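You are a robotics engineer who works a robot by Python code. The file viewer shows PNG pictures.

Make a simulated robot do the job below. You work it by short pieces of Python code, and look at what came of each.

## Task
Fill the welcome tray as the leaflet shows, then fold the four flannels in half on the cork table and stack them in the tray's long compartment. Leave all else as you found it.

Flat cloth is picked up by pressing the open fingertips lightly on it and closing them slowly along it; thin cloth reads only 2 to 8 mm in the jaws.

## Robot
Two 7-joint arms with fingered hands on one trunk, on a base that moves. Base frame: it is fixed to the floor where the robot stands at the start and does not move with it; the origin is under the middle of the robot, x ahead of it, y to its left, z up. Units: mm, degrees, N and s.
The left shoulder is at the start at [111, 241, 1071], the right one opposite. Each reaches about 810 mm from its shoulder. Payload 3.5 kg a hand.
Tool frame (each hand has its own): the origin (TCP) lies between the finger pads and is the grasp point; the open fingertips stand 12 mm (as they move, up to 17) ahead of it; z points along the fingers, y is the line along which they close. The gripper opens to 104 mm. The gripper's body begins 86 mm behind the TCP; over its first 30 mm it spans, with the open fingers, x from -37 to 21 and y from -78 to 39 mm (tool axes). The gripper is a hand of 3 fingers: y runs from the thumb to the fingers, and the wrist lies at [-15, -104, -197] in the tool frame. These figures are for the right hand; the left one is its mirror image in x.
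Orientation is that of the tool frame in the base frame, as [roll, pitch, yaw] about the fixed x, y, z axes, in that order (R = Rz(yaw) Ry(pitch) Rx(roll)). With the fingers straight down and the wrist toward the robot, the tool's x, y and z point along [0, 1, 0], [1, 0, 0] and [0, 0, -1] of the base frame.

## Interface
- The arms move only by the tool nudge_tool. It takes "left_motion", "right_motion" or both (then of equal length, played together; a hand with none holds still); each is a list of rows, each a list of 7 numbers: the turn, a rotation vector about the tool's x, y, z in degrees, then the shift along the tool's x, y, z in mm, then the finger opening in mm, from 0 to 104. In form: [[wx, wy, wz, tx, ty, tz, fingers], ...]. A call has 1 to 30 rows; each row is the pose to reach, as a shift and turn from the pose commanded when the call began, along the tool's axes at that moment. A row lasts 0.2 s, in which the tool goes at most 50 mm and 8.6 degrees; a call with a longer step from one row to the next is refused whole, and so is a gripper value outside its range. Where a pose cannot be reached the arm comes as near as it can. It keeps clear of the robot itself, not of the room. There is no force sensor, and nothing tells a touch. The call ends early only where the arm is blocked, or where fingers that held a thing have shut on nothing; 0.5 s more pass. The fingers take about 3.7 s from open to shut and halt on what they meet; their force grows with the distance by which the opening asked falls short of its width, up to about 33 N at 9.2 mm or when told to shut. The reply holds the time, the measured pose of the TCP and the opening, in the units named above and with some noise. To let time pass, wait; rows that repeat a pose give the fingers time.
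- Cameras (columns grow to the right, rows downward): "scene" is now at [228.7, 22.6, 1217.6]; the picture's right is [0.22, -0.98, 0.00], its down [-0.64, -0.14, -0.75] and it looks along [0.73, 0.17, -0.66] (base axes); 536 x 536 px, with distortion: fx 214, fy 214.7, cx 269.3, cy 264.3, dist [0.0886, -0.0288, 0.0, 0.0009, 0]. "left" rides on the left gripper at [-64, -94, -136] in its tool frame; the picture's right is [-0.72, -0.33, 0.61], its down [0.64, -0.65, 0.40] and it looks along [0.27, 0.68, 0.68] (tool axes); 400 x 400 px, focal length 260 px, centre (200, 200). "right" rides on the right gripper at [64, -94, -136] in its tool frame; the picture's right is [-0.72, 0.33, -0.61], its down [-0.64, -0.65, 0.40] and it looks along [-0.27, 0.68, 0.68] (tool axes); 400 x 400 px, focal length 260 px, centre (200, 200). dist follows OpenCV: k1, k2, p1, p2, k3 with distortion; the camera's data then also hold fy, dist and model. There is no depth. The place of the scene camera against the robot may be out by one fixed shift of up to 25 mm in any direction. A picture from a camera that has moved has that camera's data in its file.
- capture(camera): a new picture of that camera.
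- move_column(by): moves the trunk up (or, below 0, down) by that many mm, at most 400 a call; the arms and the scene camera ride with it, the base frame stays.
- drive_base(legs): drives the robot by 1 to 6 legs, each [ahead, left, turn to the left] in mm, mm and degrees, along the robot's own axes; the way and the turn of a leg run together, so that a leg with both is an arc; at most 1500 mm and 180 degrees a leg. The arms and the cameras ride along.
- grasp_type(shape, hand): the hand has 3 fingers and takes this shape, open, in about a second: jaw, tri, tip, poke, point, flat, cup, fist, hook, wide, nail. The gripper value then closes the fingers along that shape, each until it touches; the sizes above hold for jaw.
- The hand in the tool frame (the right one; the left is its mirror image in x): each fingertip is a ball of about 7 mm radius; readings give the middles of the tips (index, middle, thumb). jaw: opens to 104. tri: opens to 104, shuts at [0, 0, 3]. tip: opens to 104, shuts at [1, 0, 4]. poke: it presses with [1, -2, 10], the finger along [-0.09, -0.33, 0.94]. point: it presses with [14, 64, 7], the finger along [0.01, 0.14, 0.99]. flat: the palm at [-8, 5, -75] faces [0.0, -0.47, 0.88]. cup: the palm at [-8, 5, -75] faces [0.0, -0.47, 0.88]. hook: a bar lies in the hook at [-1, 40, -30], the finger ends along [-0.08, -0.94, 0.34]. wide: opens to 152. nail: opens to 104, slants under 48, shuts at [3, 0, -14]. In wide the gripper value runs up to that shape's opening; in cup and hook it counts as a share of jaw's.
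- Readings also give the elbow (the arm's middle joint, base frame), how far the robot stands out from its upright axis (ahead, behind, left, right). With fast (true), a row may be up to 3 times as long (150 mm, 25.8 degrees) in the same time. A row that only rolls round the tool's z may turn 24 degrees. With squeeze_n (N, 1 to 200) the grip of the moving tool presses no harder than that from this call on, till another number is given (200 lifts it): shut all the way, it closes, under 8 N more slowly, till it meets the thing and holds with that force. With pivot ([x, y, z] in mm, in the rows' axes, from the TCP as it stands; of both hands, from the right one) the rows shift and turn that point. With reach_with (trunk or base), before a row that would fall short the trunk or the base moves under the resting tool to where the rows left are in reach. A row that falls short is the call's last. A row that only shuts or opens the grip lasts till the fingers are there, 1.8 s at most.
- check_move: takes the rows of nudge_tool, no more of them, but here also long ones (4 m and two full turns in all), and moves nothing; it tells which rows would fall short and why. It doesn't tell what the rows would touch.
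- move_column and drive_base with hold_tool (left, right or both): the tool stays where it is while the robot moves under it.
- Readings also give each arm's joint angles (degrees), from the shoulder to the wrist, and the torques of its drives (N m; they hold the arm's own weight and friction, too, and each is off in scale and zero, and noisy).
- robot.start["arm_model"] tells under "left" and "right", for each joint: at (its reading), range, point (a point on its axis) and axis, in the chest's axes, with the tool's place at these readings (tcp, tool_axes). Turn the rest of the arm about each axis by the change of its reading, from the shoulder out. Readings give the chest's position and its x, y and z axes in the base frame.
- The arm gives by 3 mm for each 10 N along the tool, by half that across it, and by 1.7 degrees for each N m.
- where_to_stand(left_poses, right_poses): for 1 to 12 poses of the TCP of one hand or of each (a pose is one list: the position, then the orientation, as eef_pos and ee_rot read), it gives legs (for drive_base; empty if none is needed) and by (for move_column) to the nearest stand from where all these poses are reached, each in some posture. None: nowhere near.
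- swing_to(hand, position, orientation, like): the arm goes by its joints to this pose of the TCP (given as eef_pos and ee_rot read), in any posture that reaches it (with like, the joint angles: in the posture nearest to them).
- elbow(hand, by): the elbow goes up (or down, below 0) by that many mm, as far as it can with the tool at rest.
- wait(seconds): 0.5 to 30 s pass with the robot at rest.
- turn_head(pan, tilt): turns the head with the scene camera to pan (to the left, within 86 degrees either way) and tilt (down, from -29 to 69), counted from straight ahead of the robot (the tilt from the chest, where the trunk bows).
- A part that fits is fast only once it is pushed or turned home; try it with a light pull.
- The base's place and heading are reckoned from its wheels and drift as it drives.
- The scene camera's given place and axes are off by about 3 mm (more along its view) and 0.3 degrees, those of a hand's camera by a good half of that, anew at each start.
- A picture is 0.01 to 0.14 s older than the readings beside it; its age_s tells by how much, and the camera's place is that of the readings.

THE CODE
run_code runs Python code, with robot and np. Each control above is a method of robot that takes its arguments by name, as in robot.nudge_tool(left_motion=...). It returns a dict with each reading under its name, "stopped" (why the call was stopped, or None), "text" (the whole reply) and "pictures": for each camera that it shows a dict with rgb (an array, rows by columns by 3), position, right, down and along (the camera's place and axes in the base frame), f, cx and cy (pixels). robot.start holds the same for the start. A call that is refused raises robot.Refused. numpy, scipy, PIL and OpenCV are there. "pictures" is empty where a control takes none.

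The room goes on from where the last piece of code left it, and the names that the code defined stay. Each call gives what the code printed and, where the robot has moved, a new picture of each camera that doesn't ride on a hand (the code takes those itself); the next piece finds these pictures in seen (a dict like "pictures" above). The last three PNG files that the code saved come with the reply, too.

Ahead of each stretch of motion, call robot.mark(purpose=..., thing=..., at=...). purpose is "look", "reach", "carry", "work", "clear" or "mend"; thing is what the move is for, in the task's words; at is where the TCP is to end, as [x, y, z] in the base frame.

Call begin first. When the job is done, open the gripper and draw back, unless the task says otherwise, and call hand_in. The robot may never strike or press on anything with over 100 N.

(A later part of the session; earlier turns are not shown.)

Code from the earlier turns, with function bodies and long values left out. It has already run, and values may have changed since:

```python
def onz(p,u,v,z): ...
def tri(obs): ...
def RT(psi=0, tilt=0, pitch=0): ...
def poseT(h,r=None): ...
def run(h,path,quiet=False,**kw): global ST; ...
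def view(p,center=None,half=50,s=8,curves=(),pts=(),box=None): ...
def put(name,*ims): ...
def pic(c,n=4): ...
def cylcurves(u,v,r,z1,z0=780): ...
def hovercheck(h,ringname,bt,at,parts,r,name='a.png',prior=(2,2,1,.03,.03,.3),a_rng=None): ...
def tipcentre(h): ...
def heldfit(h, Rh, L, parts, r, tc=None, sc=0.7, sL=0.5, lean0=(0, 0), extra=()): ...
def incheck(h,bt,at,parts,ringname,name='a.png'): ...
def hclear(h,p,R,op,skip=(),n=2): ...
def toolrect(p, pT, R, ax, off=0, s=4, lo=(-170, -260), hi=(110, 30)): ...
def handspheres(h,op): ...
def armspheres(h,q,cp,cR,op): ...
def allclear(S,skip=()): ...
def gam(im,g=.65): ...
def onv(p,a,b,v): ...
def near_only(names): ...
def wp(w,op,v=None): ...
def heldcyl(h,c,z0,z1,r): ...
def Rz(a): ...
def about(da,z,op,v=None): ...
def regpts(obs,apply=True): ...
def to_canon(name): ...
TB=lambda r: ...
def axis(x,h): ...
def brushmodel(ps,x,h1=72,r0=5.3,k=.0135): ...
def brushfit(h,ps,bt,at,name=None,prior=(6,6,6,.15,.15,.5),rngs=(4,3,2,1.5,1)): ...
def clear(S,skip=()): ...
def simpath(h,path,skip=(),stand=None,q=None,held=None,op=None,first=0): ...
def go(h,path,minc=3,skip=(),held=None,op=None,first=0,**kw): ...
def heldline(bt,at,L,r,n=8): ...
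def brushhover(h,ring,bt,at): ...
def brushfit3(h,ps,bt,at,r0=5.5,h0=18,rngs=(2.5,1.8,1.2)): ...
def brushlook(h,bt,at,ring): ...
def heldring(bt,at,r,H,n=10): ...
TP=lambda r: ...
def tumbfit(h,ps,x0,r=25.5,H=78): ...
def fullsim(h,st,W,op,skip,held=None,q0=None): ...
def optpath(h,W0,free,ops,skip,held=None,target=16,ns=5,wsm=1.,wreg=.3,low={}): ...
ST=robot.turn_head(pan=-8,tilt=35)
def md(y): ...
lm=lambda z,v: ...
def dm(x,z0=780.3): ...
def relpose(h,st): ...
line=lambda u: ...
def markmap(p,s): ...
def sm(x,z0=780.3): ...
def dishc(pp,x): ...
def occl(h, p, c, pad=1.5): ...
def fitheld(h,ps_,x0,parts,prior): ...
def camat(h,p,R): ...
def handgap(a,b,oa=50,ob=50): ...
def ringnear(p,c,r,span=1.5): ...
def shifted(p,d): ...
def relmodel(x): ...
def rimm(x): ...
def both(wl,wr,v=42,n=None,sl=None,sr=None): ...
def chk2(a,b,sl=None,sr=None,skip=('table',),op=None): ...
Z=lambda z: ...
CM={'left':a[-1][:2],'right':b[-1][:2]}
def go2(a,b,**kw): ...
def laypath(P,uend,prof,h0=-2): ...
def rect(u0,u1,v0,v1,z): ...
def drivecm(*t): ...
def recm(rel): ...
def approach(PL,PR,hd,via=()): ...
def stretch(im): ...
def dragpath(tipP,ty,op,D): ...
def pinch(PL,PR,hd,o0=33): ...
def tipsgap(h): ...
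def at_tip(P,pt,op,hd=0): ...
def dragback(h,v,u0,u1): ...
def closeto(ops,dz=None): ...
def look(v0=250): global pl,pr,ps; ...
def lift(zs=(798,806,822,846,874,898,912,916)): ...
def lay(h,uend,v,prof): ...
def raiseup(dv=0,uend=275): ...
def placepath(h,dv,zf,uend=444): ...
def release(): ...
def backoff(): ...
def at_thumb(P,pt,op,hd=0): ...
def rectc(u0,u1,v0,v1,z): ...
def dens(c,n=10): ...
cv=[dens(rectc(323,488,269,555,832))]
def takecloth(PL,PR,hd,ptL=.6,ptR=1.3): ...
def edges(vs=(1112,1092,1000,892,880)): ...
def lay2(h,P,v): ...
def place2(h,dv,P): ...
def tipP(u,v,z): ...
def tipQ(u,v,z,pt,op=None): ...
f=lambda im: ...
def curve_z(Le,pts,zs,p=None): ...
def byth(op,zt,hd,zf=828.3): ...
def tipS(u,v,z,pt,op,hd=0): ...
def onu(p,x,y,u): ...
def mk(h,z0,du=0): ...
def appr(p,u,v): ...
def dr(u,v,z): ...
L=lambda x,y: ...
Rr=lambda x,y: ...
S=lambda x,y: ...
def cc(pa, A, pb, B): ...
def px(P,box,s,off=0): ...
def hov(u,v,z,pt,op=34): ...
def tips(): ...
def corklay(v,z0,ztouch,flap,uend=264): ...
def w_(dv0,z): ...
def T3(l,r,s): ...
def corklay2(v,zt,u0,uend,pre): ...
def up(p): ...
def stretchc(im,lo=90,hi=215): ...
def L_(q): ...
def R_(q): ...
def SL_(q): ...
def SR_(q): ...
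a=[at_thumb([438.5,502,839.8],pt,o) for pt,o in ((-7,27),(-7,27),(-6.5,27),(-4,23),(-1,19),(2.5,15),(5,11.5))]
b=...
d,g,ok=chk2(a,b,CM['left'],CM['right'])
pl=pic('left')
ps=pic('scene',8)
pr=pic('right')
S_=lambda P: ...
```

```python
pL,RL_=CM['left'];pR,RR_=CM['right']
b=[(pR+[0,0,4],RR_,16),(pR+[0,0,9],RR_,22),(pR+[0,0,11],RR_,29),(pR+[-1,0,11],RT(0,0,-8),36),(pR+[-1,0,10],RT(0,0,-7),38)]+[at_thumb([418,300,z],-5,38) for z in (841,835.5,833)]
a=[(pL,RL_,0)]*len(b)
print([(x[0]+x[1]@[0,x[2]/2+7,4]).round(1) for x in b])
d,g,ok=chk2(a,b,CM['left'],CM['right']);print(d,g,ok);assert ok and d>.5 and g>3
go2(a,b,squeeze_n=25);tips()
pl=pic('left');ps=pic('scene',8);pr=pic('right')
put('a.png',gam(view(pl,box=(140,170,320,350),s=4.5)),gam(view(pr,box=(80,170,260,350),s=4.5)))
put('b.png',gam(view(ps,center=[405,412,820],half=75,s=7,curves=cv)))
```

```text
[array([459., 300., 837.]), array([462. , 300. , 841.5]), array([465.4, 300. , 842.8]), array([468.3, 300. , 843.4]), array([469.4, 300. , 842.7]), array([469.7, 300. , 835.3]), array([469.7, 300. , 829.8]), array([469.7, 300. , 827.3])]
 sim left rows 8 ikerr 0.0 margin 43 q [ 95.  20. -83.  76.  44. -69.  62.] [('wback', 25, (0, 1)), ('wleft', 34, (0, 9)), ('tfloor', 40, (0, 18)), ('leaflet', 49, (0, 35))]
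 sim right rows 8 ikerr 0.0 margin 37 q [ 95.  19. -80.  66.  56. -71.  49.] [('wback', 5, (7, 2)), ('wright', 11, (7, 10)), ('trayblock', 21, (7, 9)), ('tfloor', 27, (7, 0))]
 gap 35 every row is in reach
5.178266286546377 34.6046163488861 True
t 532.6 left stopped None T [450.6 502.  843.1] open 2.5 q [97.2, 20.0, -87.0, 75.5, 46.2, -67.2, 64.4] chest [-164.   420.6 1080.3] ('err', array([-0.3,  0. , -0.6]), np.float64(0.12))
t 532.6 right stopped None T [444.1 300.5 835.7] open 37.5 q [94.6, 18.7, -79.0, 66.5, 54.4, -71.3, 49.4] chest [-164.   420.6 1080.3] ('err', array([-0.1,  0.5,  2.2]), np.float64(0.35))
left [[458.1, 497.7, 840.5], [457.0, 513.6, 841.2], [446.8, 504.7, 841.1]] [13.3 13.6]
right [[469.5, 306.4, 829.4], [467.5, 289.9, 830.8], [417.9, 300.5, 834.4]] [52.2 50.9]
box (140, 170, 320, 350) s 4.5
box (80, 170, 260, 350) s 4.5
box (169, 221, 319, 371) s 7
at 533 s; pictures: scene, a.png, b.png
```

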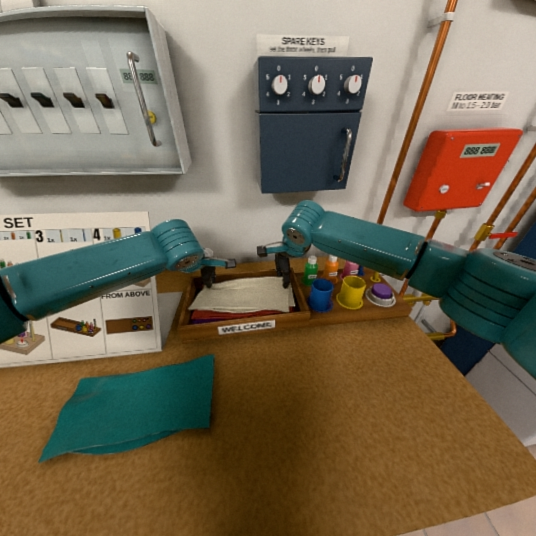

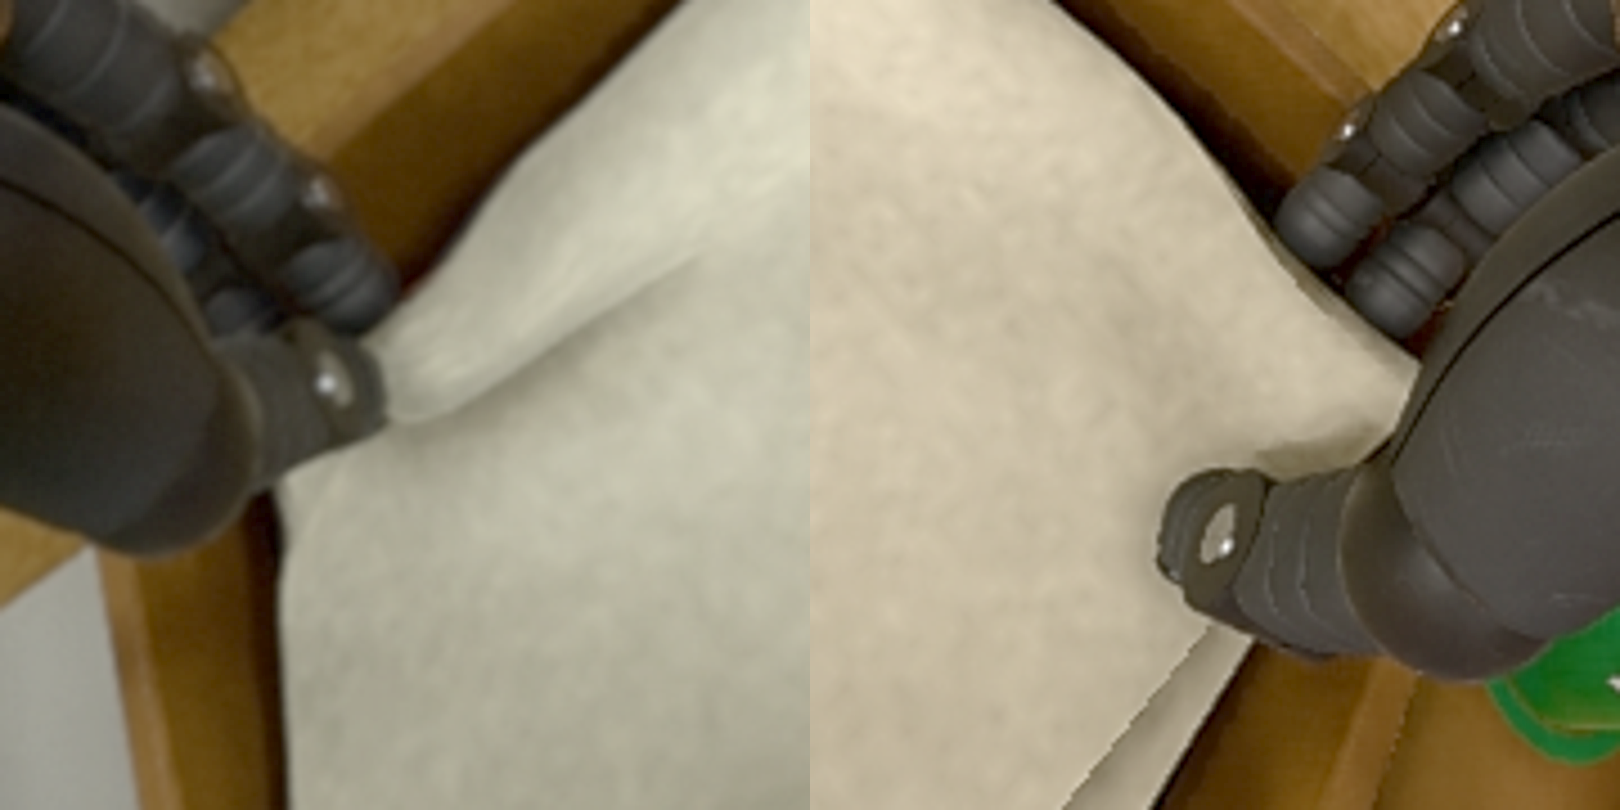

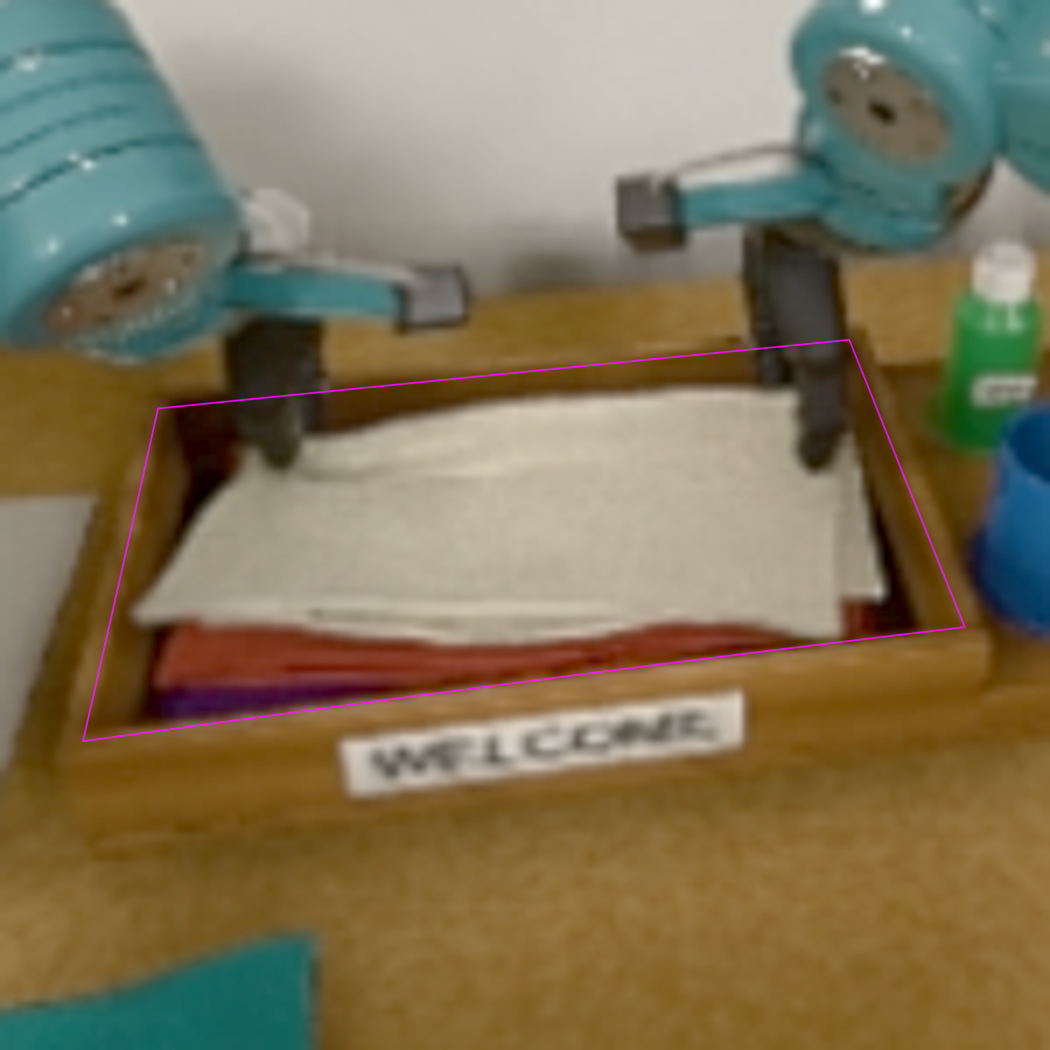

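```python
pL,RL_=CM['left']
b=[(np.array([u,300,z]),RT(0,0,pt),o) for u,z,pt,o in ((442.7,833.3,-5.5,34),(441.2,833.3,-5.5,30),(439.7,833.4,-5.5,26),(438.3,833.7,-5,22),(437.2,834,-4.5,18),(436.5,834.3,-4,14),(436,834.5,-3,10))]
a=[(pL,RL_,0)]*len(b)
go2(a,b,squeeze_n=25);tips()
pl=pic('left');ps=pic('scene',8);pr=pic('right')
put('a.png',gam(view(pl,box=(140,170,320,350),s=4.5)),gam(view(pr,box=(80,170,260,350),s=4.5)))
put('b.png',gam(view(ps,center=[405,412,820],half=75,s=7,curves=cv)))
```

```text
t 534.8 left stopped None T [450.9 502.2 842.9] open 0.0 q [97.2, 20.0, -87.0, 75.5, 46.2, -67.2, 64.4] chest [-163.5  420.6 1080.2] ('err', array([-0.1,  0.2, -0.8]), np.float64(0.15))
t 534.8 right stopped None T [435.9 299.7 835.1] open 10.0 q [93.9, 21.0, -79.4, 72.1, 52.1, -71.8, 52.7] chest [-163.5  420.6 1080.2] ('err', array([-0.1, -0.3,  0.6]), np.float64(0.34))
left [[457.1, 493.8, 838.6], [457.0, 512.9, 839.5], [445.8, 503.3, 840.9]] [14.9 14.8]
right [[447.3, 305.5, 831.6], [444.9, 288.6, 832.7], [430.2, 302.8, 835.8]] [17.8 20.6]
box (140, 170, 320, 350) s 4.5
box (80, 170, 260, 350) s 4.5
box (169, 221, 319, 371) s 7
at 535 s; pictures: scene, a.png, b.png
```

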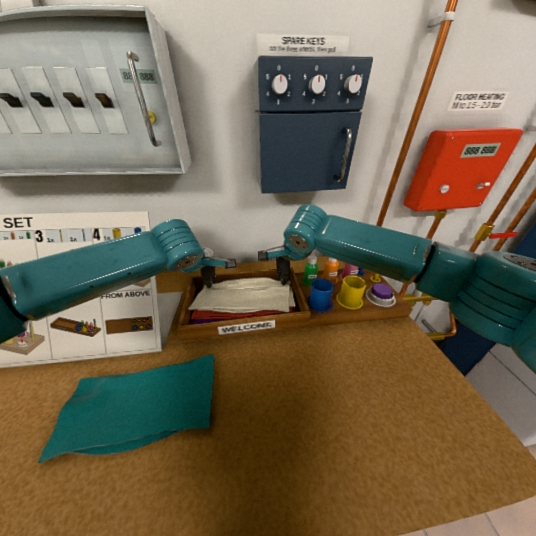

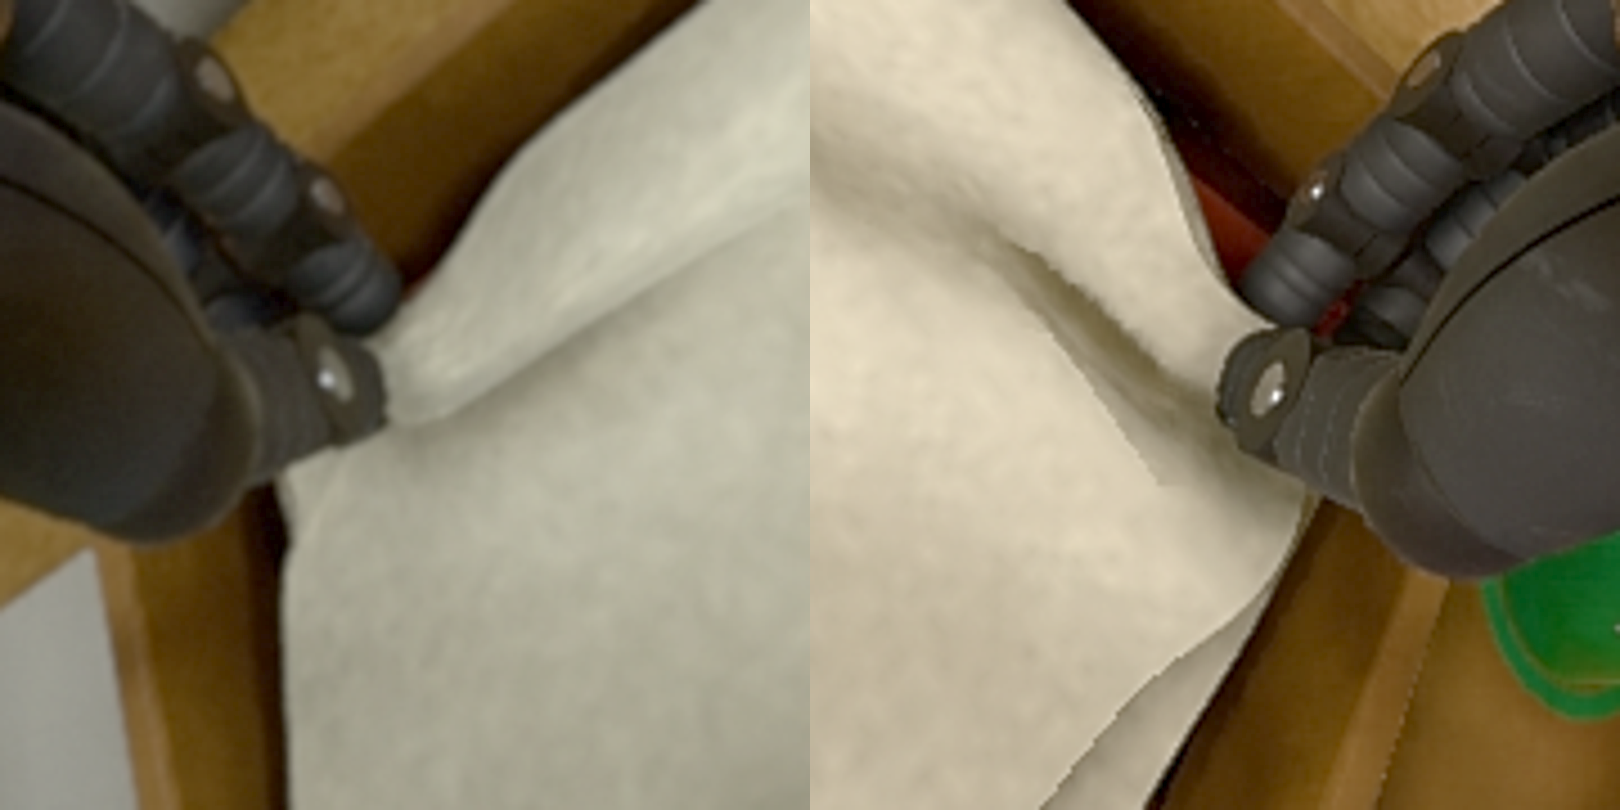

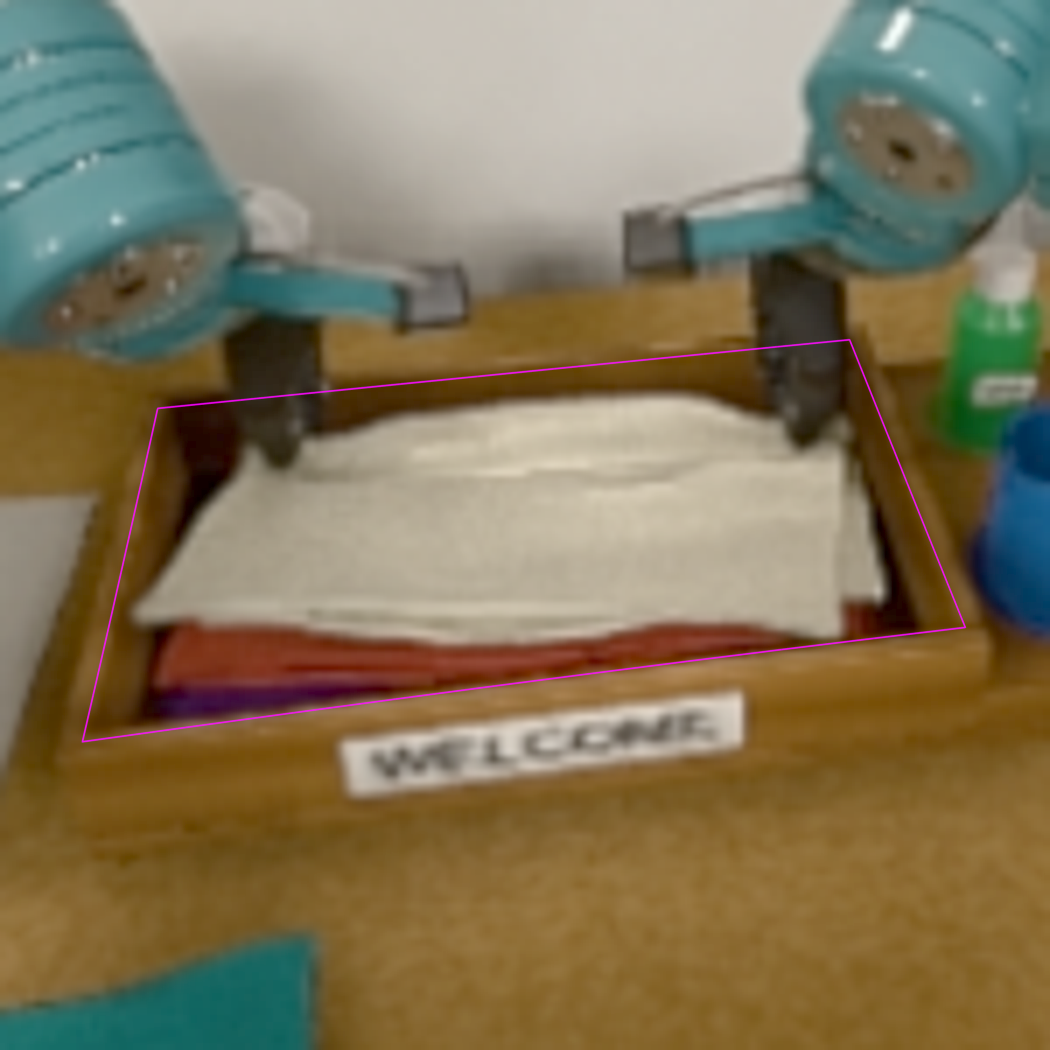

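```python
(pL,RL_),(pR,RR_)=CM['left'],CM['right']
a=[(pL+[du,0,dz],RL_,0) for du,dz in ((0,0),(0,0),(0,4),(0,12),(-1,21),(-2,26))];b=[(pR+[du,0,dz],RR_,0) for du,dz in ((0,0),(0,0),(0,4),(0,13),(0,24),(0,30))]
go2(a,b,squeeze_n=25);tips()
pl=pic('left');ps=pic('scene',8);pr=pic('right')
put('a.png',gam(view(pl,box=(140,140,400,400),s=3)),gam(view(pr,box=(0,140,260,400),s=3)))
put('b.png',gam(view(ps,center=[405,412,820],half=75,s=7,curves=cv)))
```

```text
t 536.7 left stopped None T [448.7 501.9 868.7] open 0.0 q [99.3, 20.4, -85.4, 76.8, 48.0, -69.9, 63.2] chest [-163.5  420.6 1080.2] ('err', array([-0.2, -0.1, -1. ]), np.float64(0.1))
t 536.7 right stopped None T [435.6 299.6 864.8] open 1.1 q [96.4, 21.1, -77.7, 72.7, 53.8, -74.9, 51.5] chest [-163.5  420.6 1080.2] ('err', array([-0.4, -0.4,  0.3]), np.float64(0.34))
left [[456.4, 496.7, 865.9], [454.8, 512.6, 865.3], [443.8, 504.2, 867.0]] [14.7 14. ]
right [[440.7, 307.7, 861.2], [437.0, 289.3, 863.4], [441.9, 299.9, 867.1]] [ 9.9 12.3]
box (140, 140, 400, 400) s 3
box (0, 140, 260, 400) s 3
box (169, 221, 319, 371) s 7
at 537 s; pictures: scene, a.png, b.png
```

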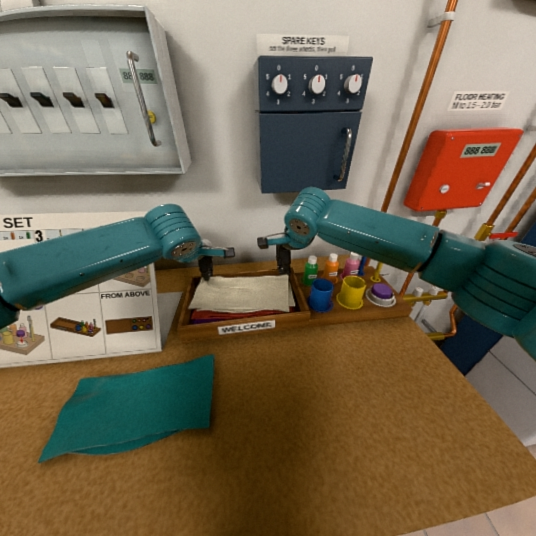

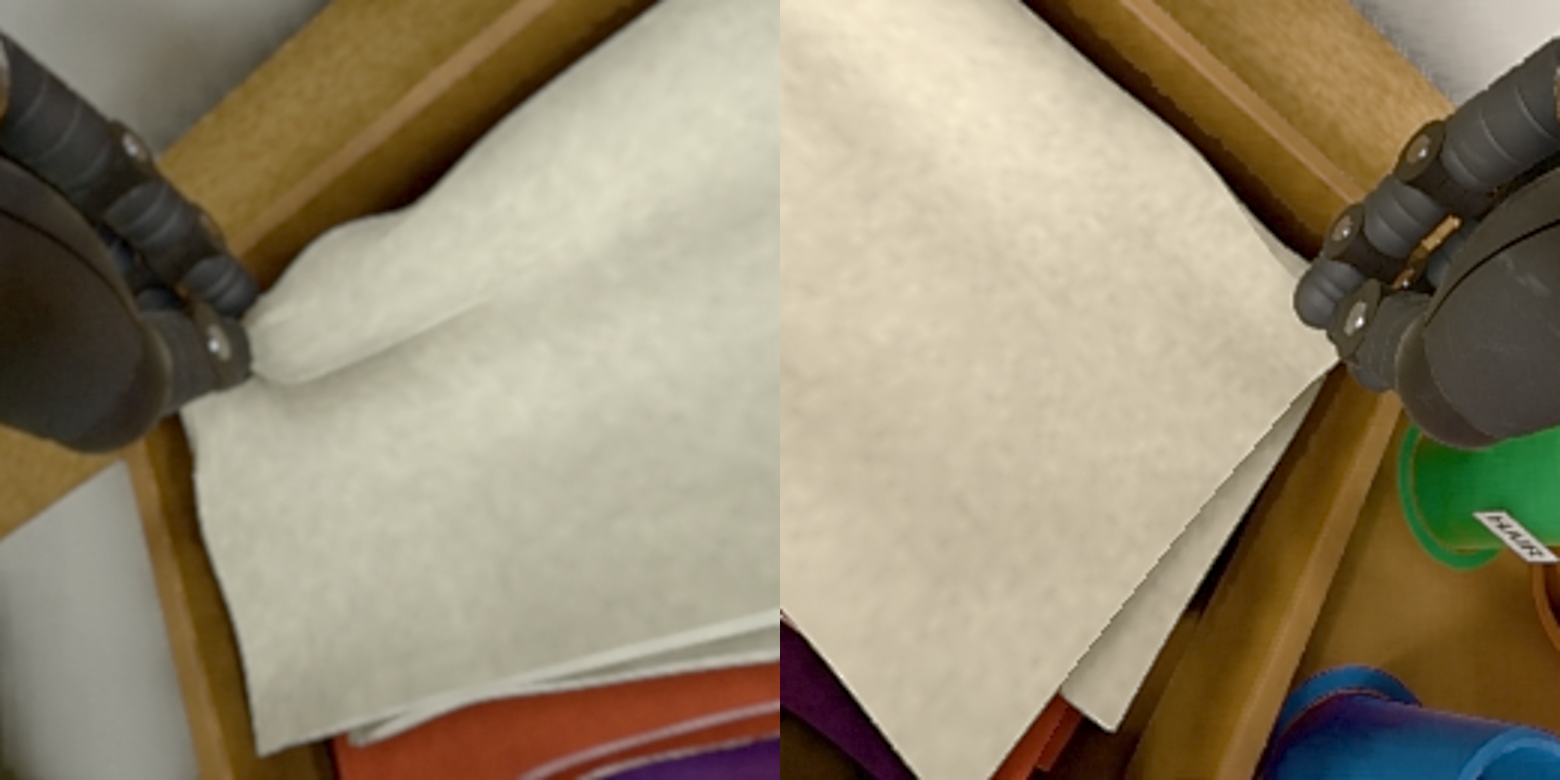

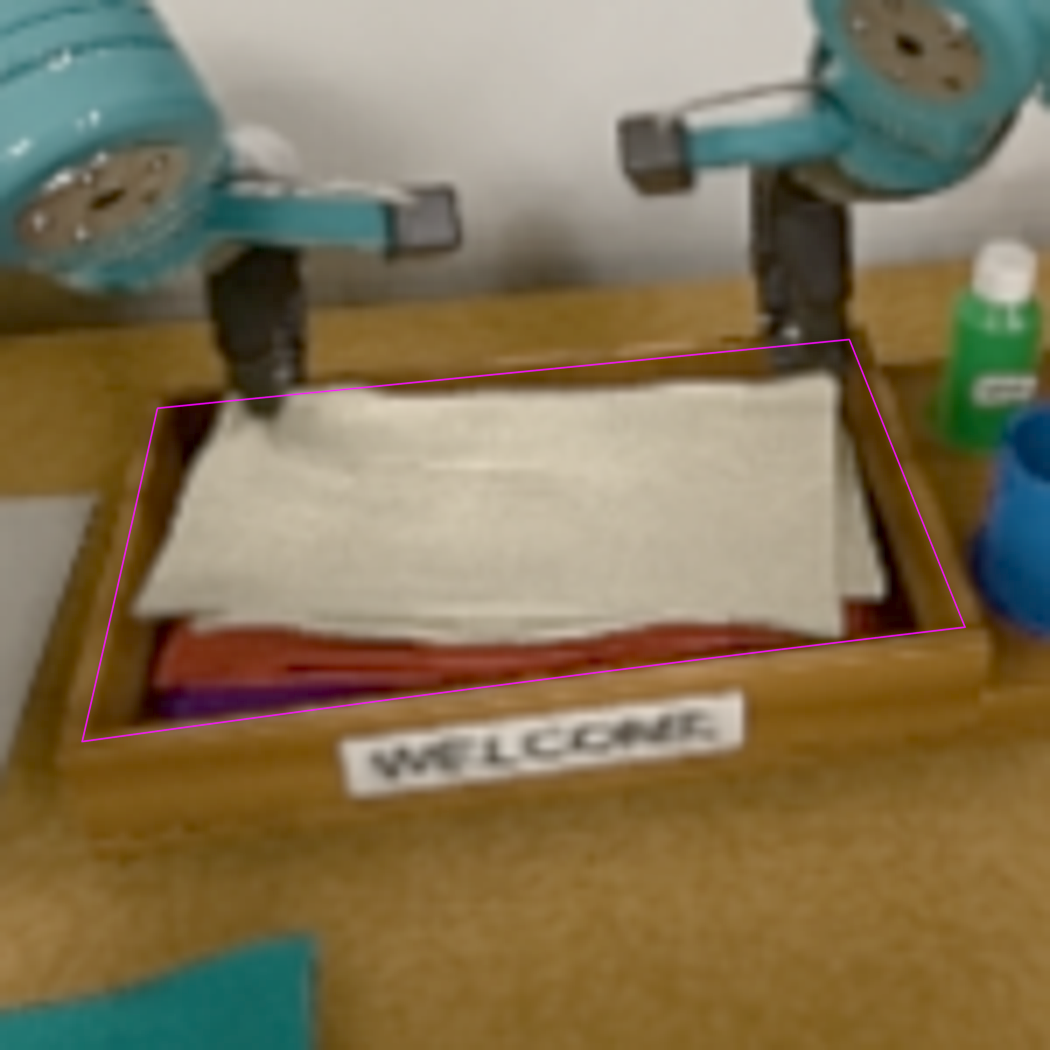

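```python
pR,RR_=CM['right']
b=[(np.array([u,301,z]),RT(0,0,pt),o) for u,z,pt,o in ((437,865,-3,14),(439,864,-4,22),(441,862,-5,30),(443,859,-5,37),(444,856,-5,40),(444,855,-5,40))]
simpath('right',b,skip=('table',))
run('right',b,start=CM['right']);CM['right']=b[-1][:2];tips()
pl=pic('left');ps=pic('scene',8);pr=pic('right')
put('a.png',gam(view(pr,box=(60,150,260,400),s=3.8),.9),gam(view(ps,box=(250,262,305,317),s=16),.9))
```

```text
sim right rows 6 ikerr 0.0 margin 41 q [ 97.  19. -80.  67.  57. -73.  49.] [('wright', 18, (5, 9)), ('wback', 19, (5, 0)), ('trayblock', 38, (5, 9)), ('green', 44, (0, 10))]
t 538.4 right stopped None T [444.3 301.1 855.7] open 36.1 q [96.0, 18.5, -77.3, 66.8, 55.2, -73.7, 48.3] chest [-163.5  420.6 1080.2] ('err', array([0.3, 0.1, 0.7]), np.float64(0.23))
left [[456.4, 496.9, 865.8], [454.8, 512.8, 865.2], [443.6, 505.6, 867.1]] [15.6 13.5]
right [[470.9, 307.0, 848.9], [470.4, 289.5, 849.6], [417.7, 301.4, 855.3]] [53.8 54.3]
box (60, 150, 260, 400) s 3.8
box (250, 262, 305, 317) s 16
at 538 s; pictures: scene, a.png
```

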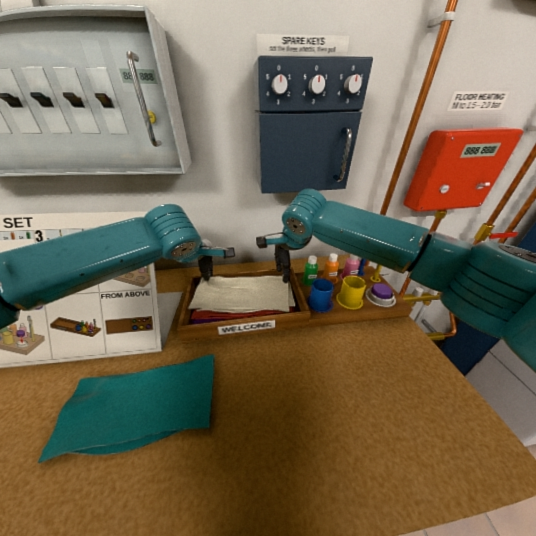

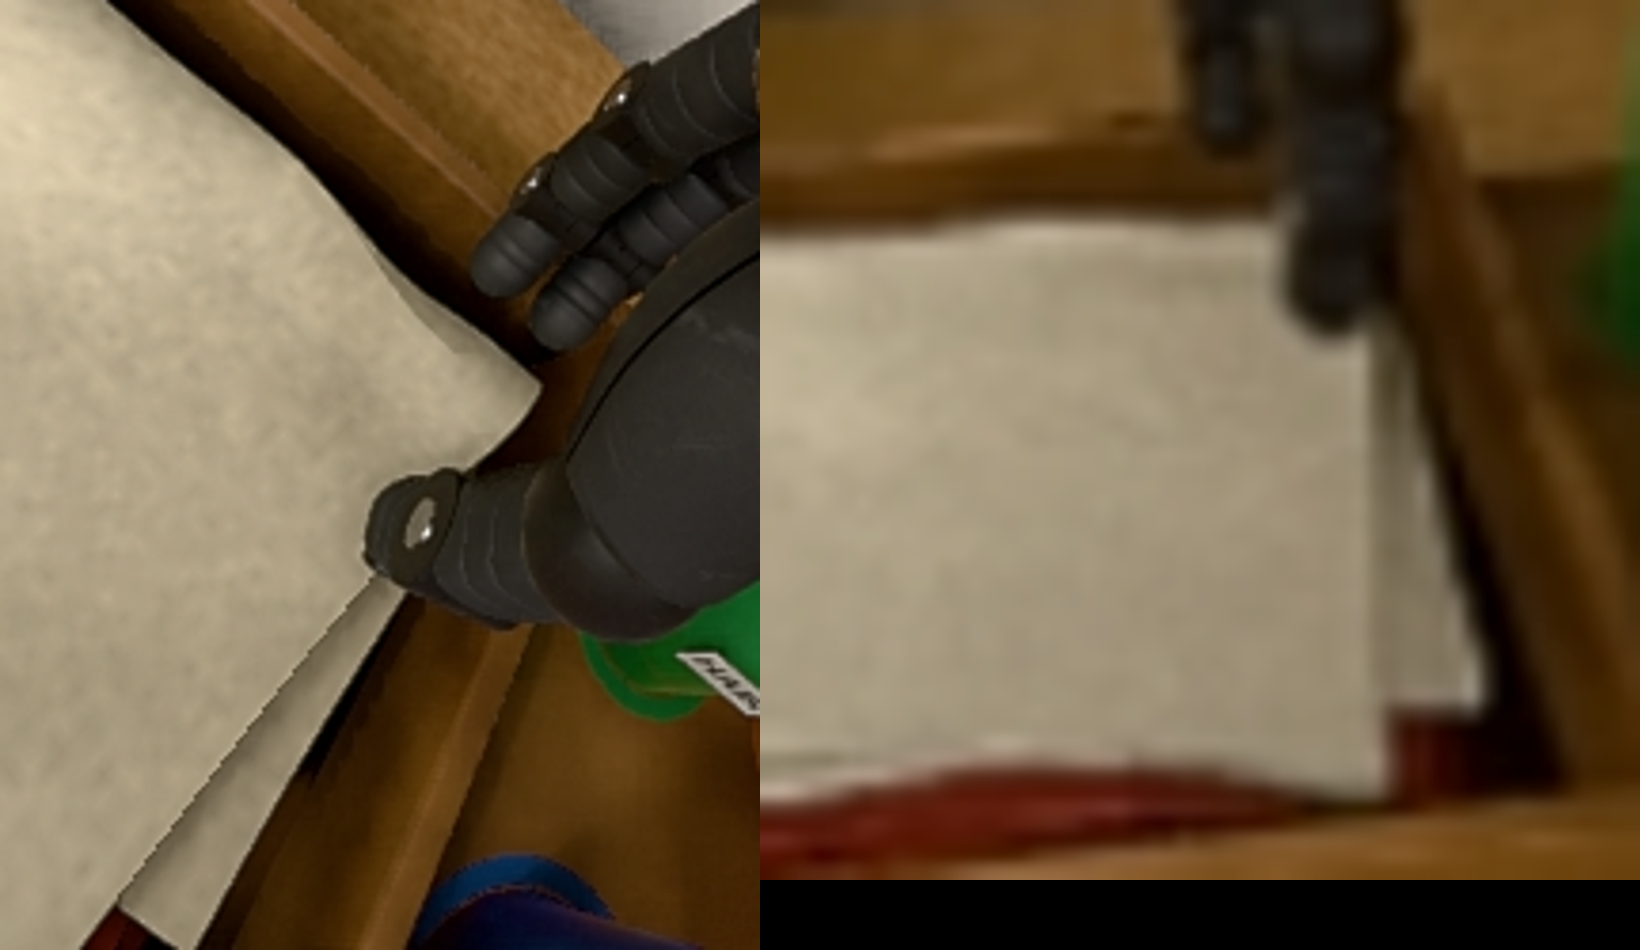

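```python
cc(pr,px([(540,385),(490,340),(420,290),(370,237),(300,160),(200,80)],(60,150),3.8),ps,px([(1380,212),(1290,215),(1180,218),(1080,212),(960,220),(900,232),(760,235)],(250,262),16,760))
```

```text
[468.3 278.3 826.6] err 0.0 t 0.0
[468.1 294.4 828.2] err 0.0 t 0.9
[463.5 314.9 833.7] err 0.0 t 1.9
[464.3 329.8 835.8] err 0.0 t 2.7
[469.2 349.1 833.6] err 0.0 t 3.7
[468.9 372.5 833.3] err 0.1 t 5.2
at 538 s; pictures: none, as the robot has not moved
```

```python
def tf(th,zf,op,v):
    # thumb at th=(u,z), fingers at height zf
    pt=np.degrees(np.arcsin((zf-th[1]+1.2)/(op+14)));return at_thumb([th[0],v,th[1]],pt,op)
b=[tf((416,846),840,43,307),tf((416,838),831,44,307),tf((416,833),826,44,307),tf((416,831),824.3,44,307)]
simpath('right',b,skip=('table',));print(min(handgap(CM['left'],x) for x in b))
run('right',b,start=CM['right']);CM['right']=b[-1][:2];tips()
pr=pic('right');im0=gam(view(pr,box=(80,170,260,350),s=4.5))
e=poseT('right')[0][2]-CM['right'][0][2];print(e)
if e<5:
    b=[tf((416,zt),zf,o,307) for zt,zf,o in ((831,825.3,40),(831,826.3,36),(830.7,827,32),(830.5,827.3,28),(830.3,827.5,24),(830,827.5,20),(830,827.5,16))]
    run('right',b,start=CM['right'],squeeze_n=25);CM['right']=b[-1][:2];tips()
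pl=pic('left');ps=pic('scene',8);pr=pic('right')
put('a.png',im0,gam(view(pr,box=(80,170,260,350),s=4.5)))
put('b.png',gam(view(ps,center=[405,412,820],half=75,s=7,curves=cv)))
```

```text
sim right rows 4 ikerr 0.0 margin 40 q [ 94.  17. -79.  65.  55. -71.  49.] [('wback', 0, (3, 2)), ('wright', 18, (3, 11)), ('tfloor', 24, (3, 0)), ('trayblock', 26, (3, 9))]
28.2552973010703
t 539.6 right stopped None T [446.3 307.6 838.3] open 43.2 q [94.2, 17.2, -77.7, 65.3, 53.2, -71.8, 49.2] chest [-164.7  420.6 1080.4] ('err', array([1.2, 0.6, 7.3]), np.float64(1.08))
left [[455.7, 496.8, 866.2], [454.1, 512.7, 865.5], [442.9, 505.5, 867.3]] [15.6 13.5]
right [[474.5, 313.3, 832.0], [473.8, 296.1, 833.4], [416.1, 308.3, 837.3]] [58.8 59.1]
box (80, 170, 260, 350) s 4.5
7.262617608843243
box (80, 170, 260, 350) s 4.5
box (169, 221, 319, 371) s 7
at 540 s; pictures: scene, a.png, b.png
```

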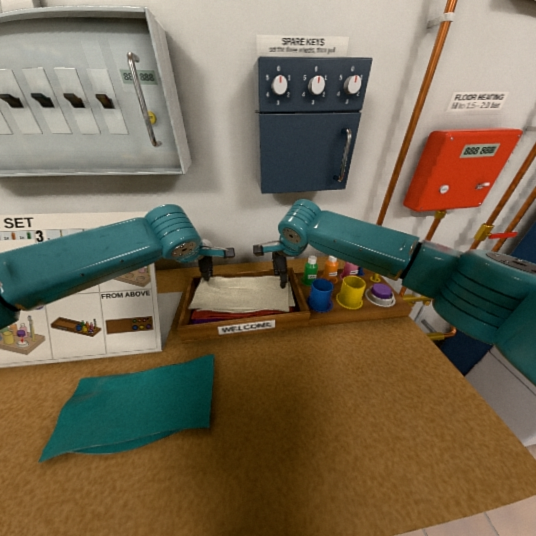

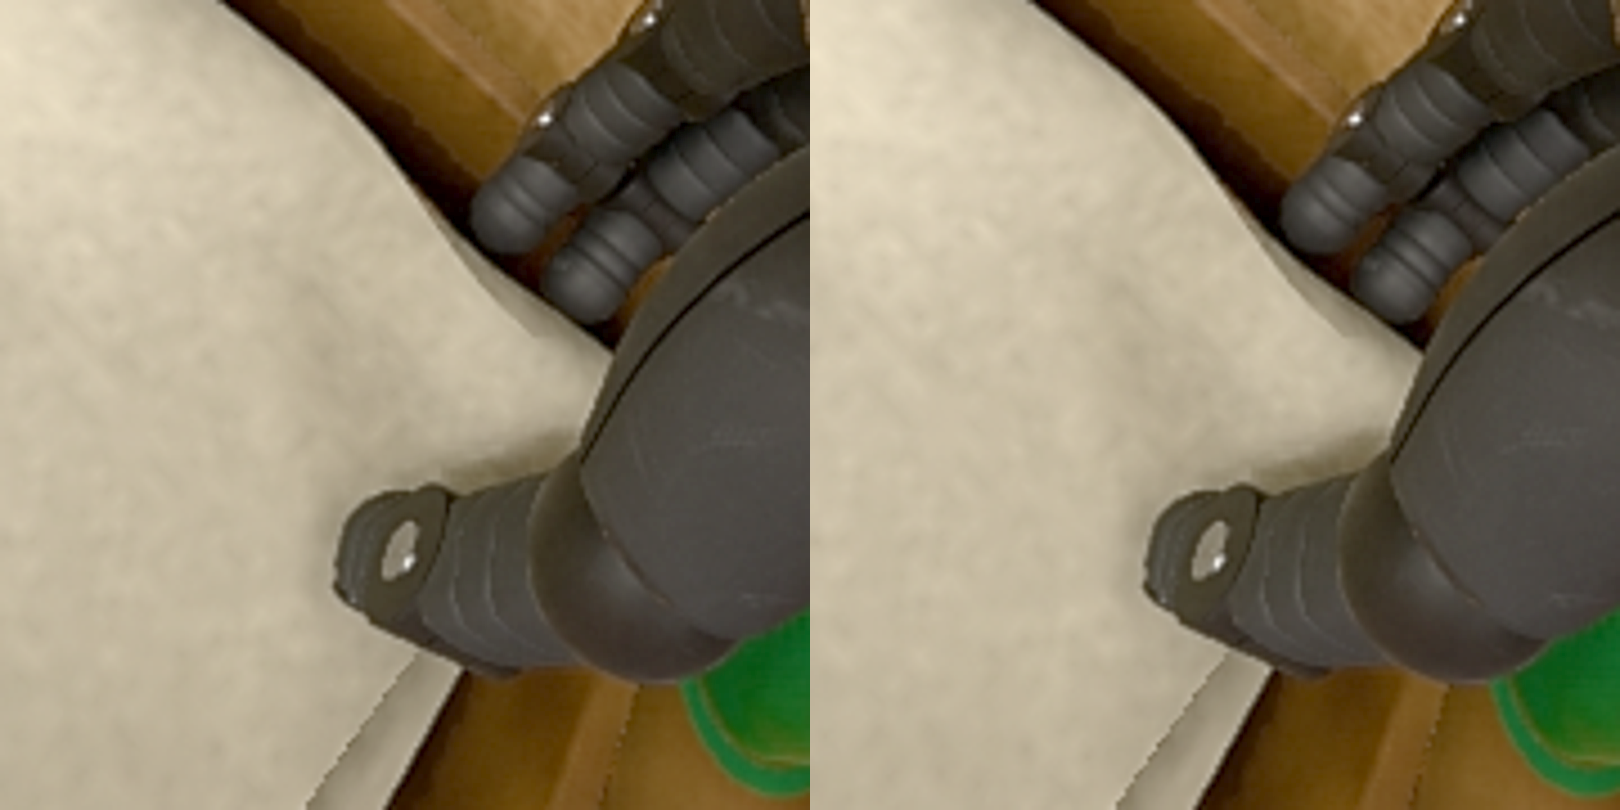

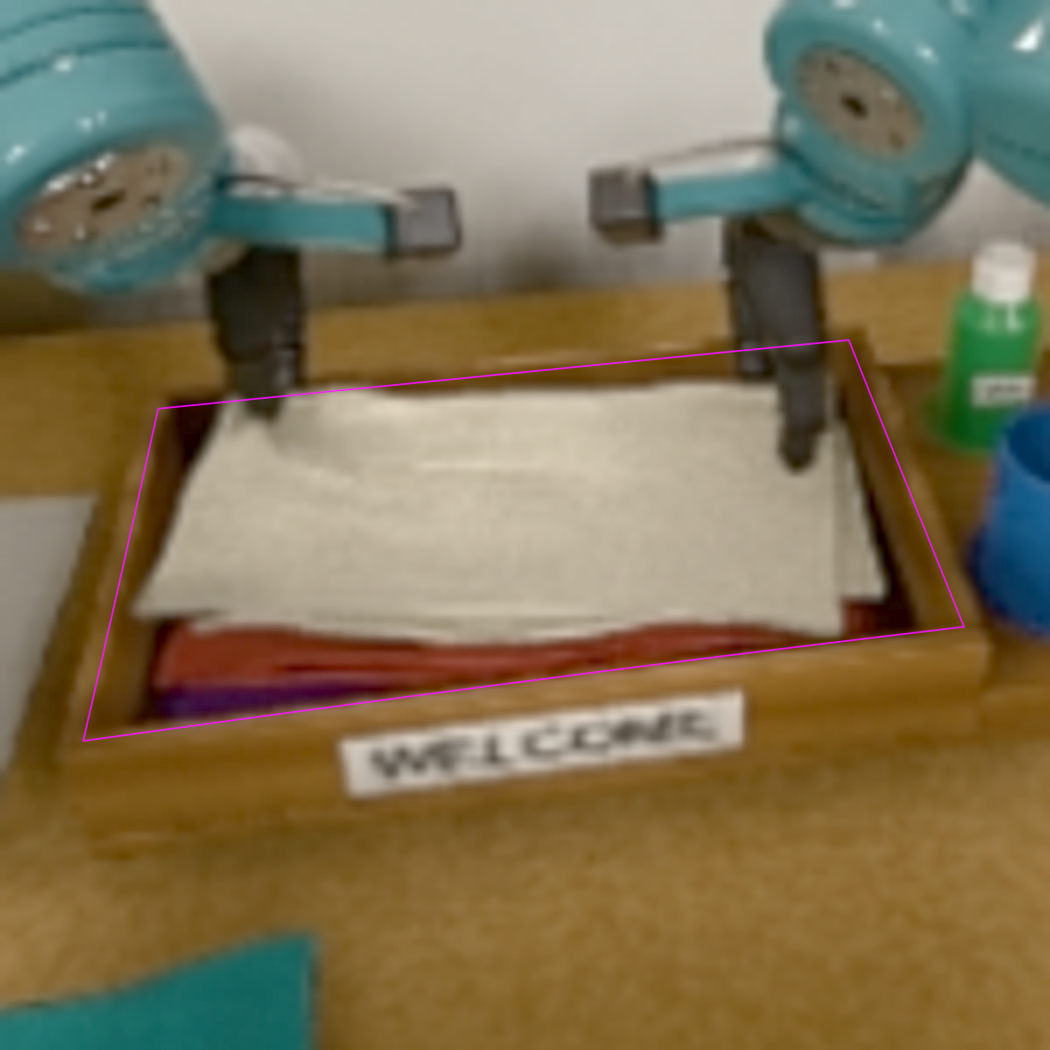

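```python
b=[tf((416,zt),zf,o,307) for zt,zf,o in ((834,825,43.5),(834.5,824,43),(834.5,824.3,40),(834.5,825.5,36),(834.3,826.5,32),(834,827.3,28),(834,828,24),(833.7,828.3,20))]
simpath('right',b,skip=('table',));print(min(handgap(CM['left'],x) for x in b))
run('right',b,start=CM['right'],squeeze_n=25);CM['right']=b[-1][:2];tips()
pl=pic('left');ps=pic('scene',8);pr=pic('right')
put('a.png',gam(view(pr,box=(80,170,260,350),s=4.5)),gam(view(ps,box=(250,262,305,317),s=15),.9))
```

```text
sim right rows 8 ikerr 0.0 margin 37 q [ 95.  18. -80.  67.  57. -73.  50.] [('wback', 0, (1, 2)), ('wright', 18, (1, 11)), ('tfloor', 24, (1, 0)), ('trayblock', 26, (1, 9))]
28.147613930324653
t 541.7 right stopped None T [432.9 306.9 835.1] open 16.1 q [95.1, 18.1, -79.2, 67.0, 56.4, -73.8, 49.4] chest [-163.5  420.6 1079.9] ('err', array([-0.3, -0.1,  0.7]), np.float64(0.3))
left [[456.7, 496.9, 866.3], [455.1, 512.8, 865.7], [444.8, 503.2, 867.4]] [13.6 14.2]
right [[444.7, 312.8, 831.0], [446.6, 295.9, 830.9], [421.7, 307.4, 834.9]] [23.9 27.7]
box (80, 170, 260, 350) s 4.5
box (250, 262, 305, 317) s 15
at 542 s; pictures: scene, a.png
```

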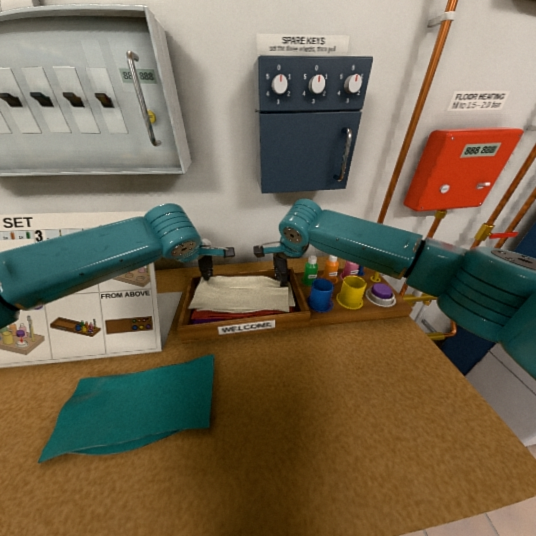

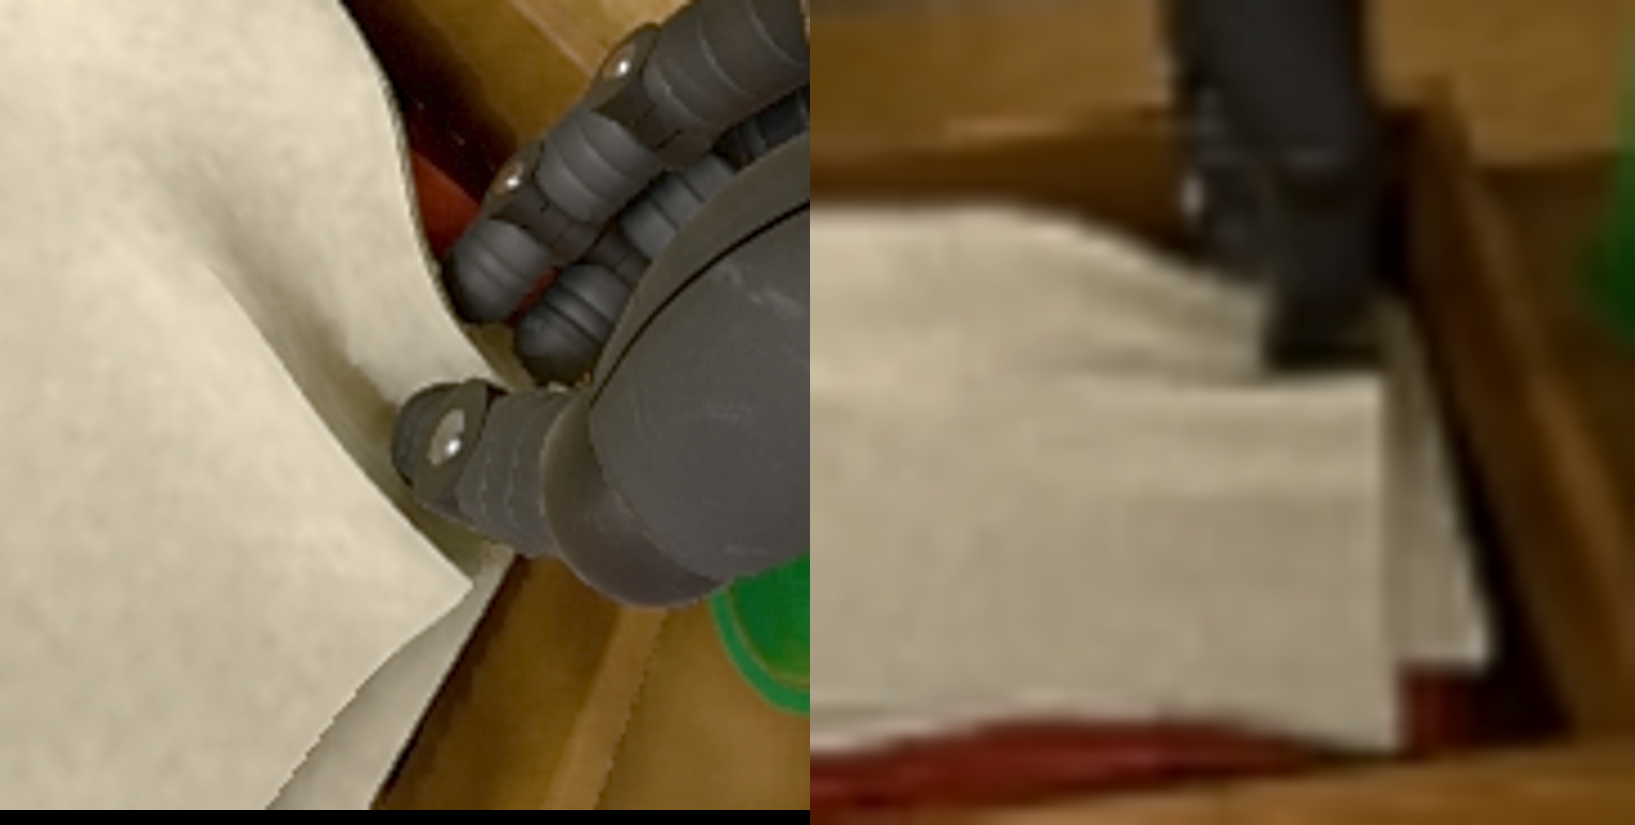

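```python
pR,RR_=CM['right']
b=[(pR+[-.5,0,-2.5],RT(0,0,-5),20),(pR+[-1,0,-5],RT(0,0,-3),20),(pR+[-1,0,-6.3],RT(0,0,-2),20)]
run('right',b,start=CM['right'],squeeze_n=25);CM['right']=b[-1][:2];tips()
pl=pic('left');ps=pic('scene',8);pr=pic('right')
put('a.png',gam(view(pr,box=(110,200,230,320),s=7)),gam(view(ps,box=(250,262,305,317),s=15),.9))
```

```text
t 543.1 right stopped None T [432.2 307.1 828.6] open 16.3 q [93.3, 21.1, -80.3, 74.2, 50.1, -71.2, 55.3] chest [-163.6  420.6 1079.9] ('err', array([0. , 0.1, 0.5]), np.float64(0.2))
left [[456.7, 496.9, 866.2], [455.1, 512.8, 865.6], [444.8, 503.2, 867.3]] [13.6 14.2]
right [[447.7, 313.1, 824.4], [446.5, 295.8, 824.0], [418.9, 307.3, 827.7]] [29.6 30.1]
box (110, 200, 230, 320) s 7
box (250, 262, 305, 317) s 15
at 543 s; pictures: scene, a.png
```

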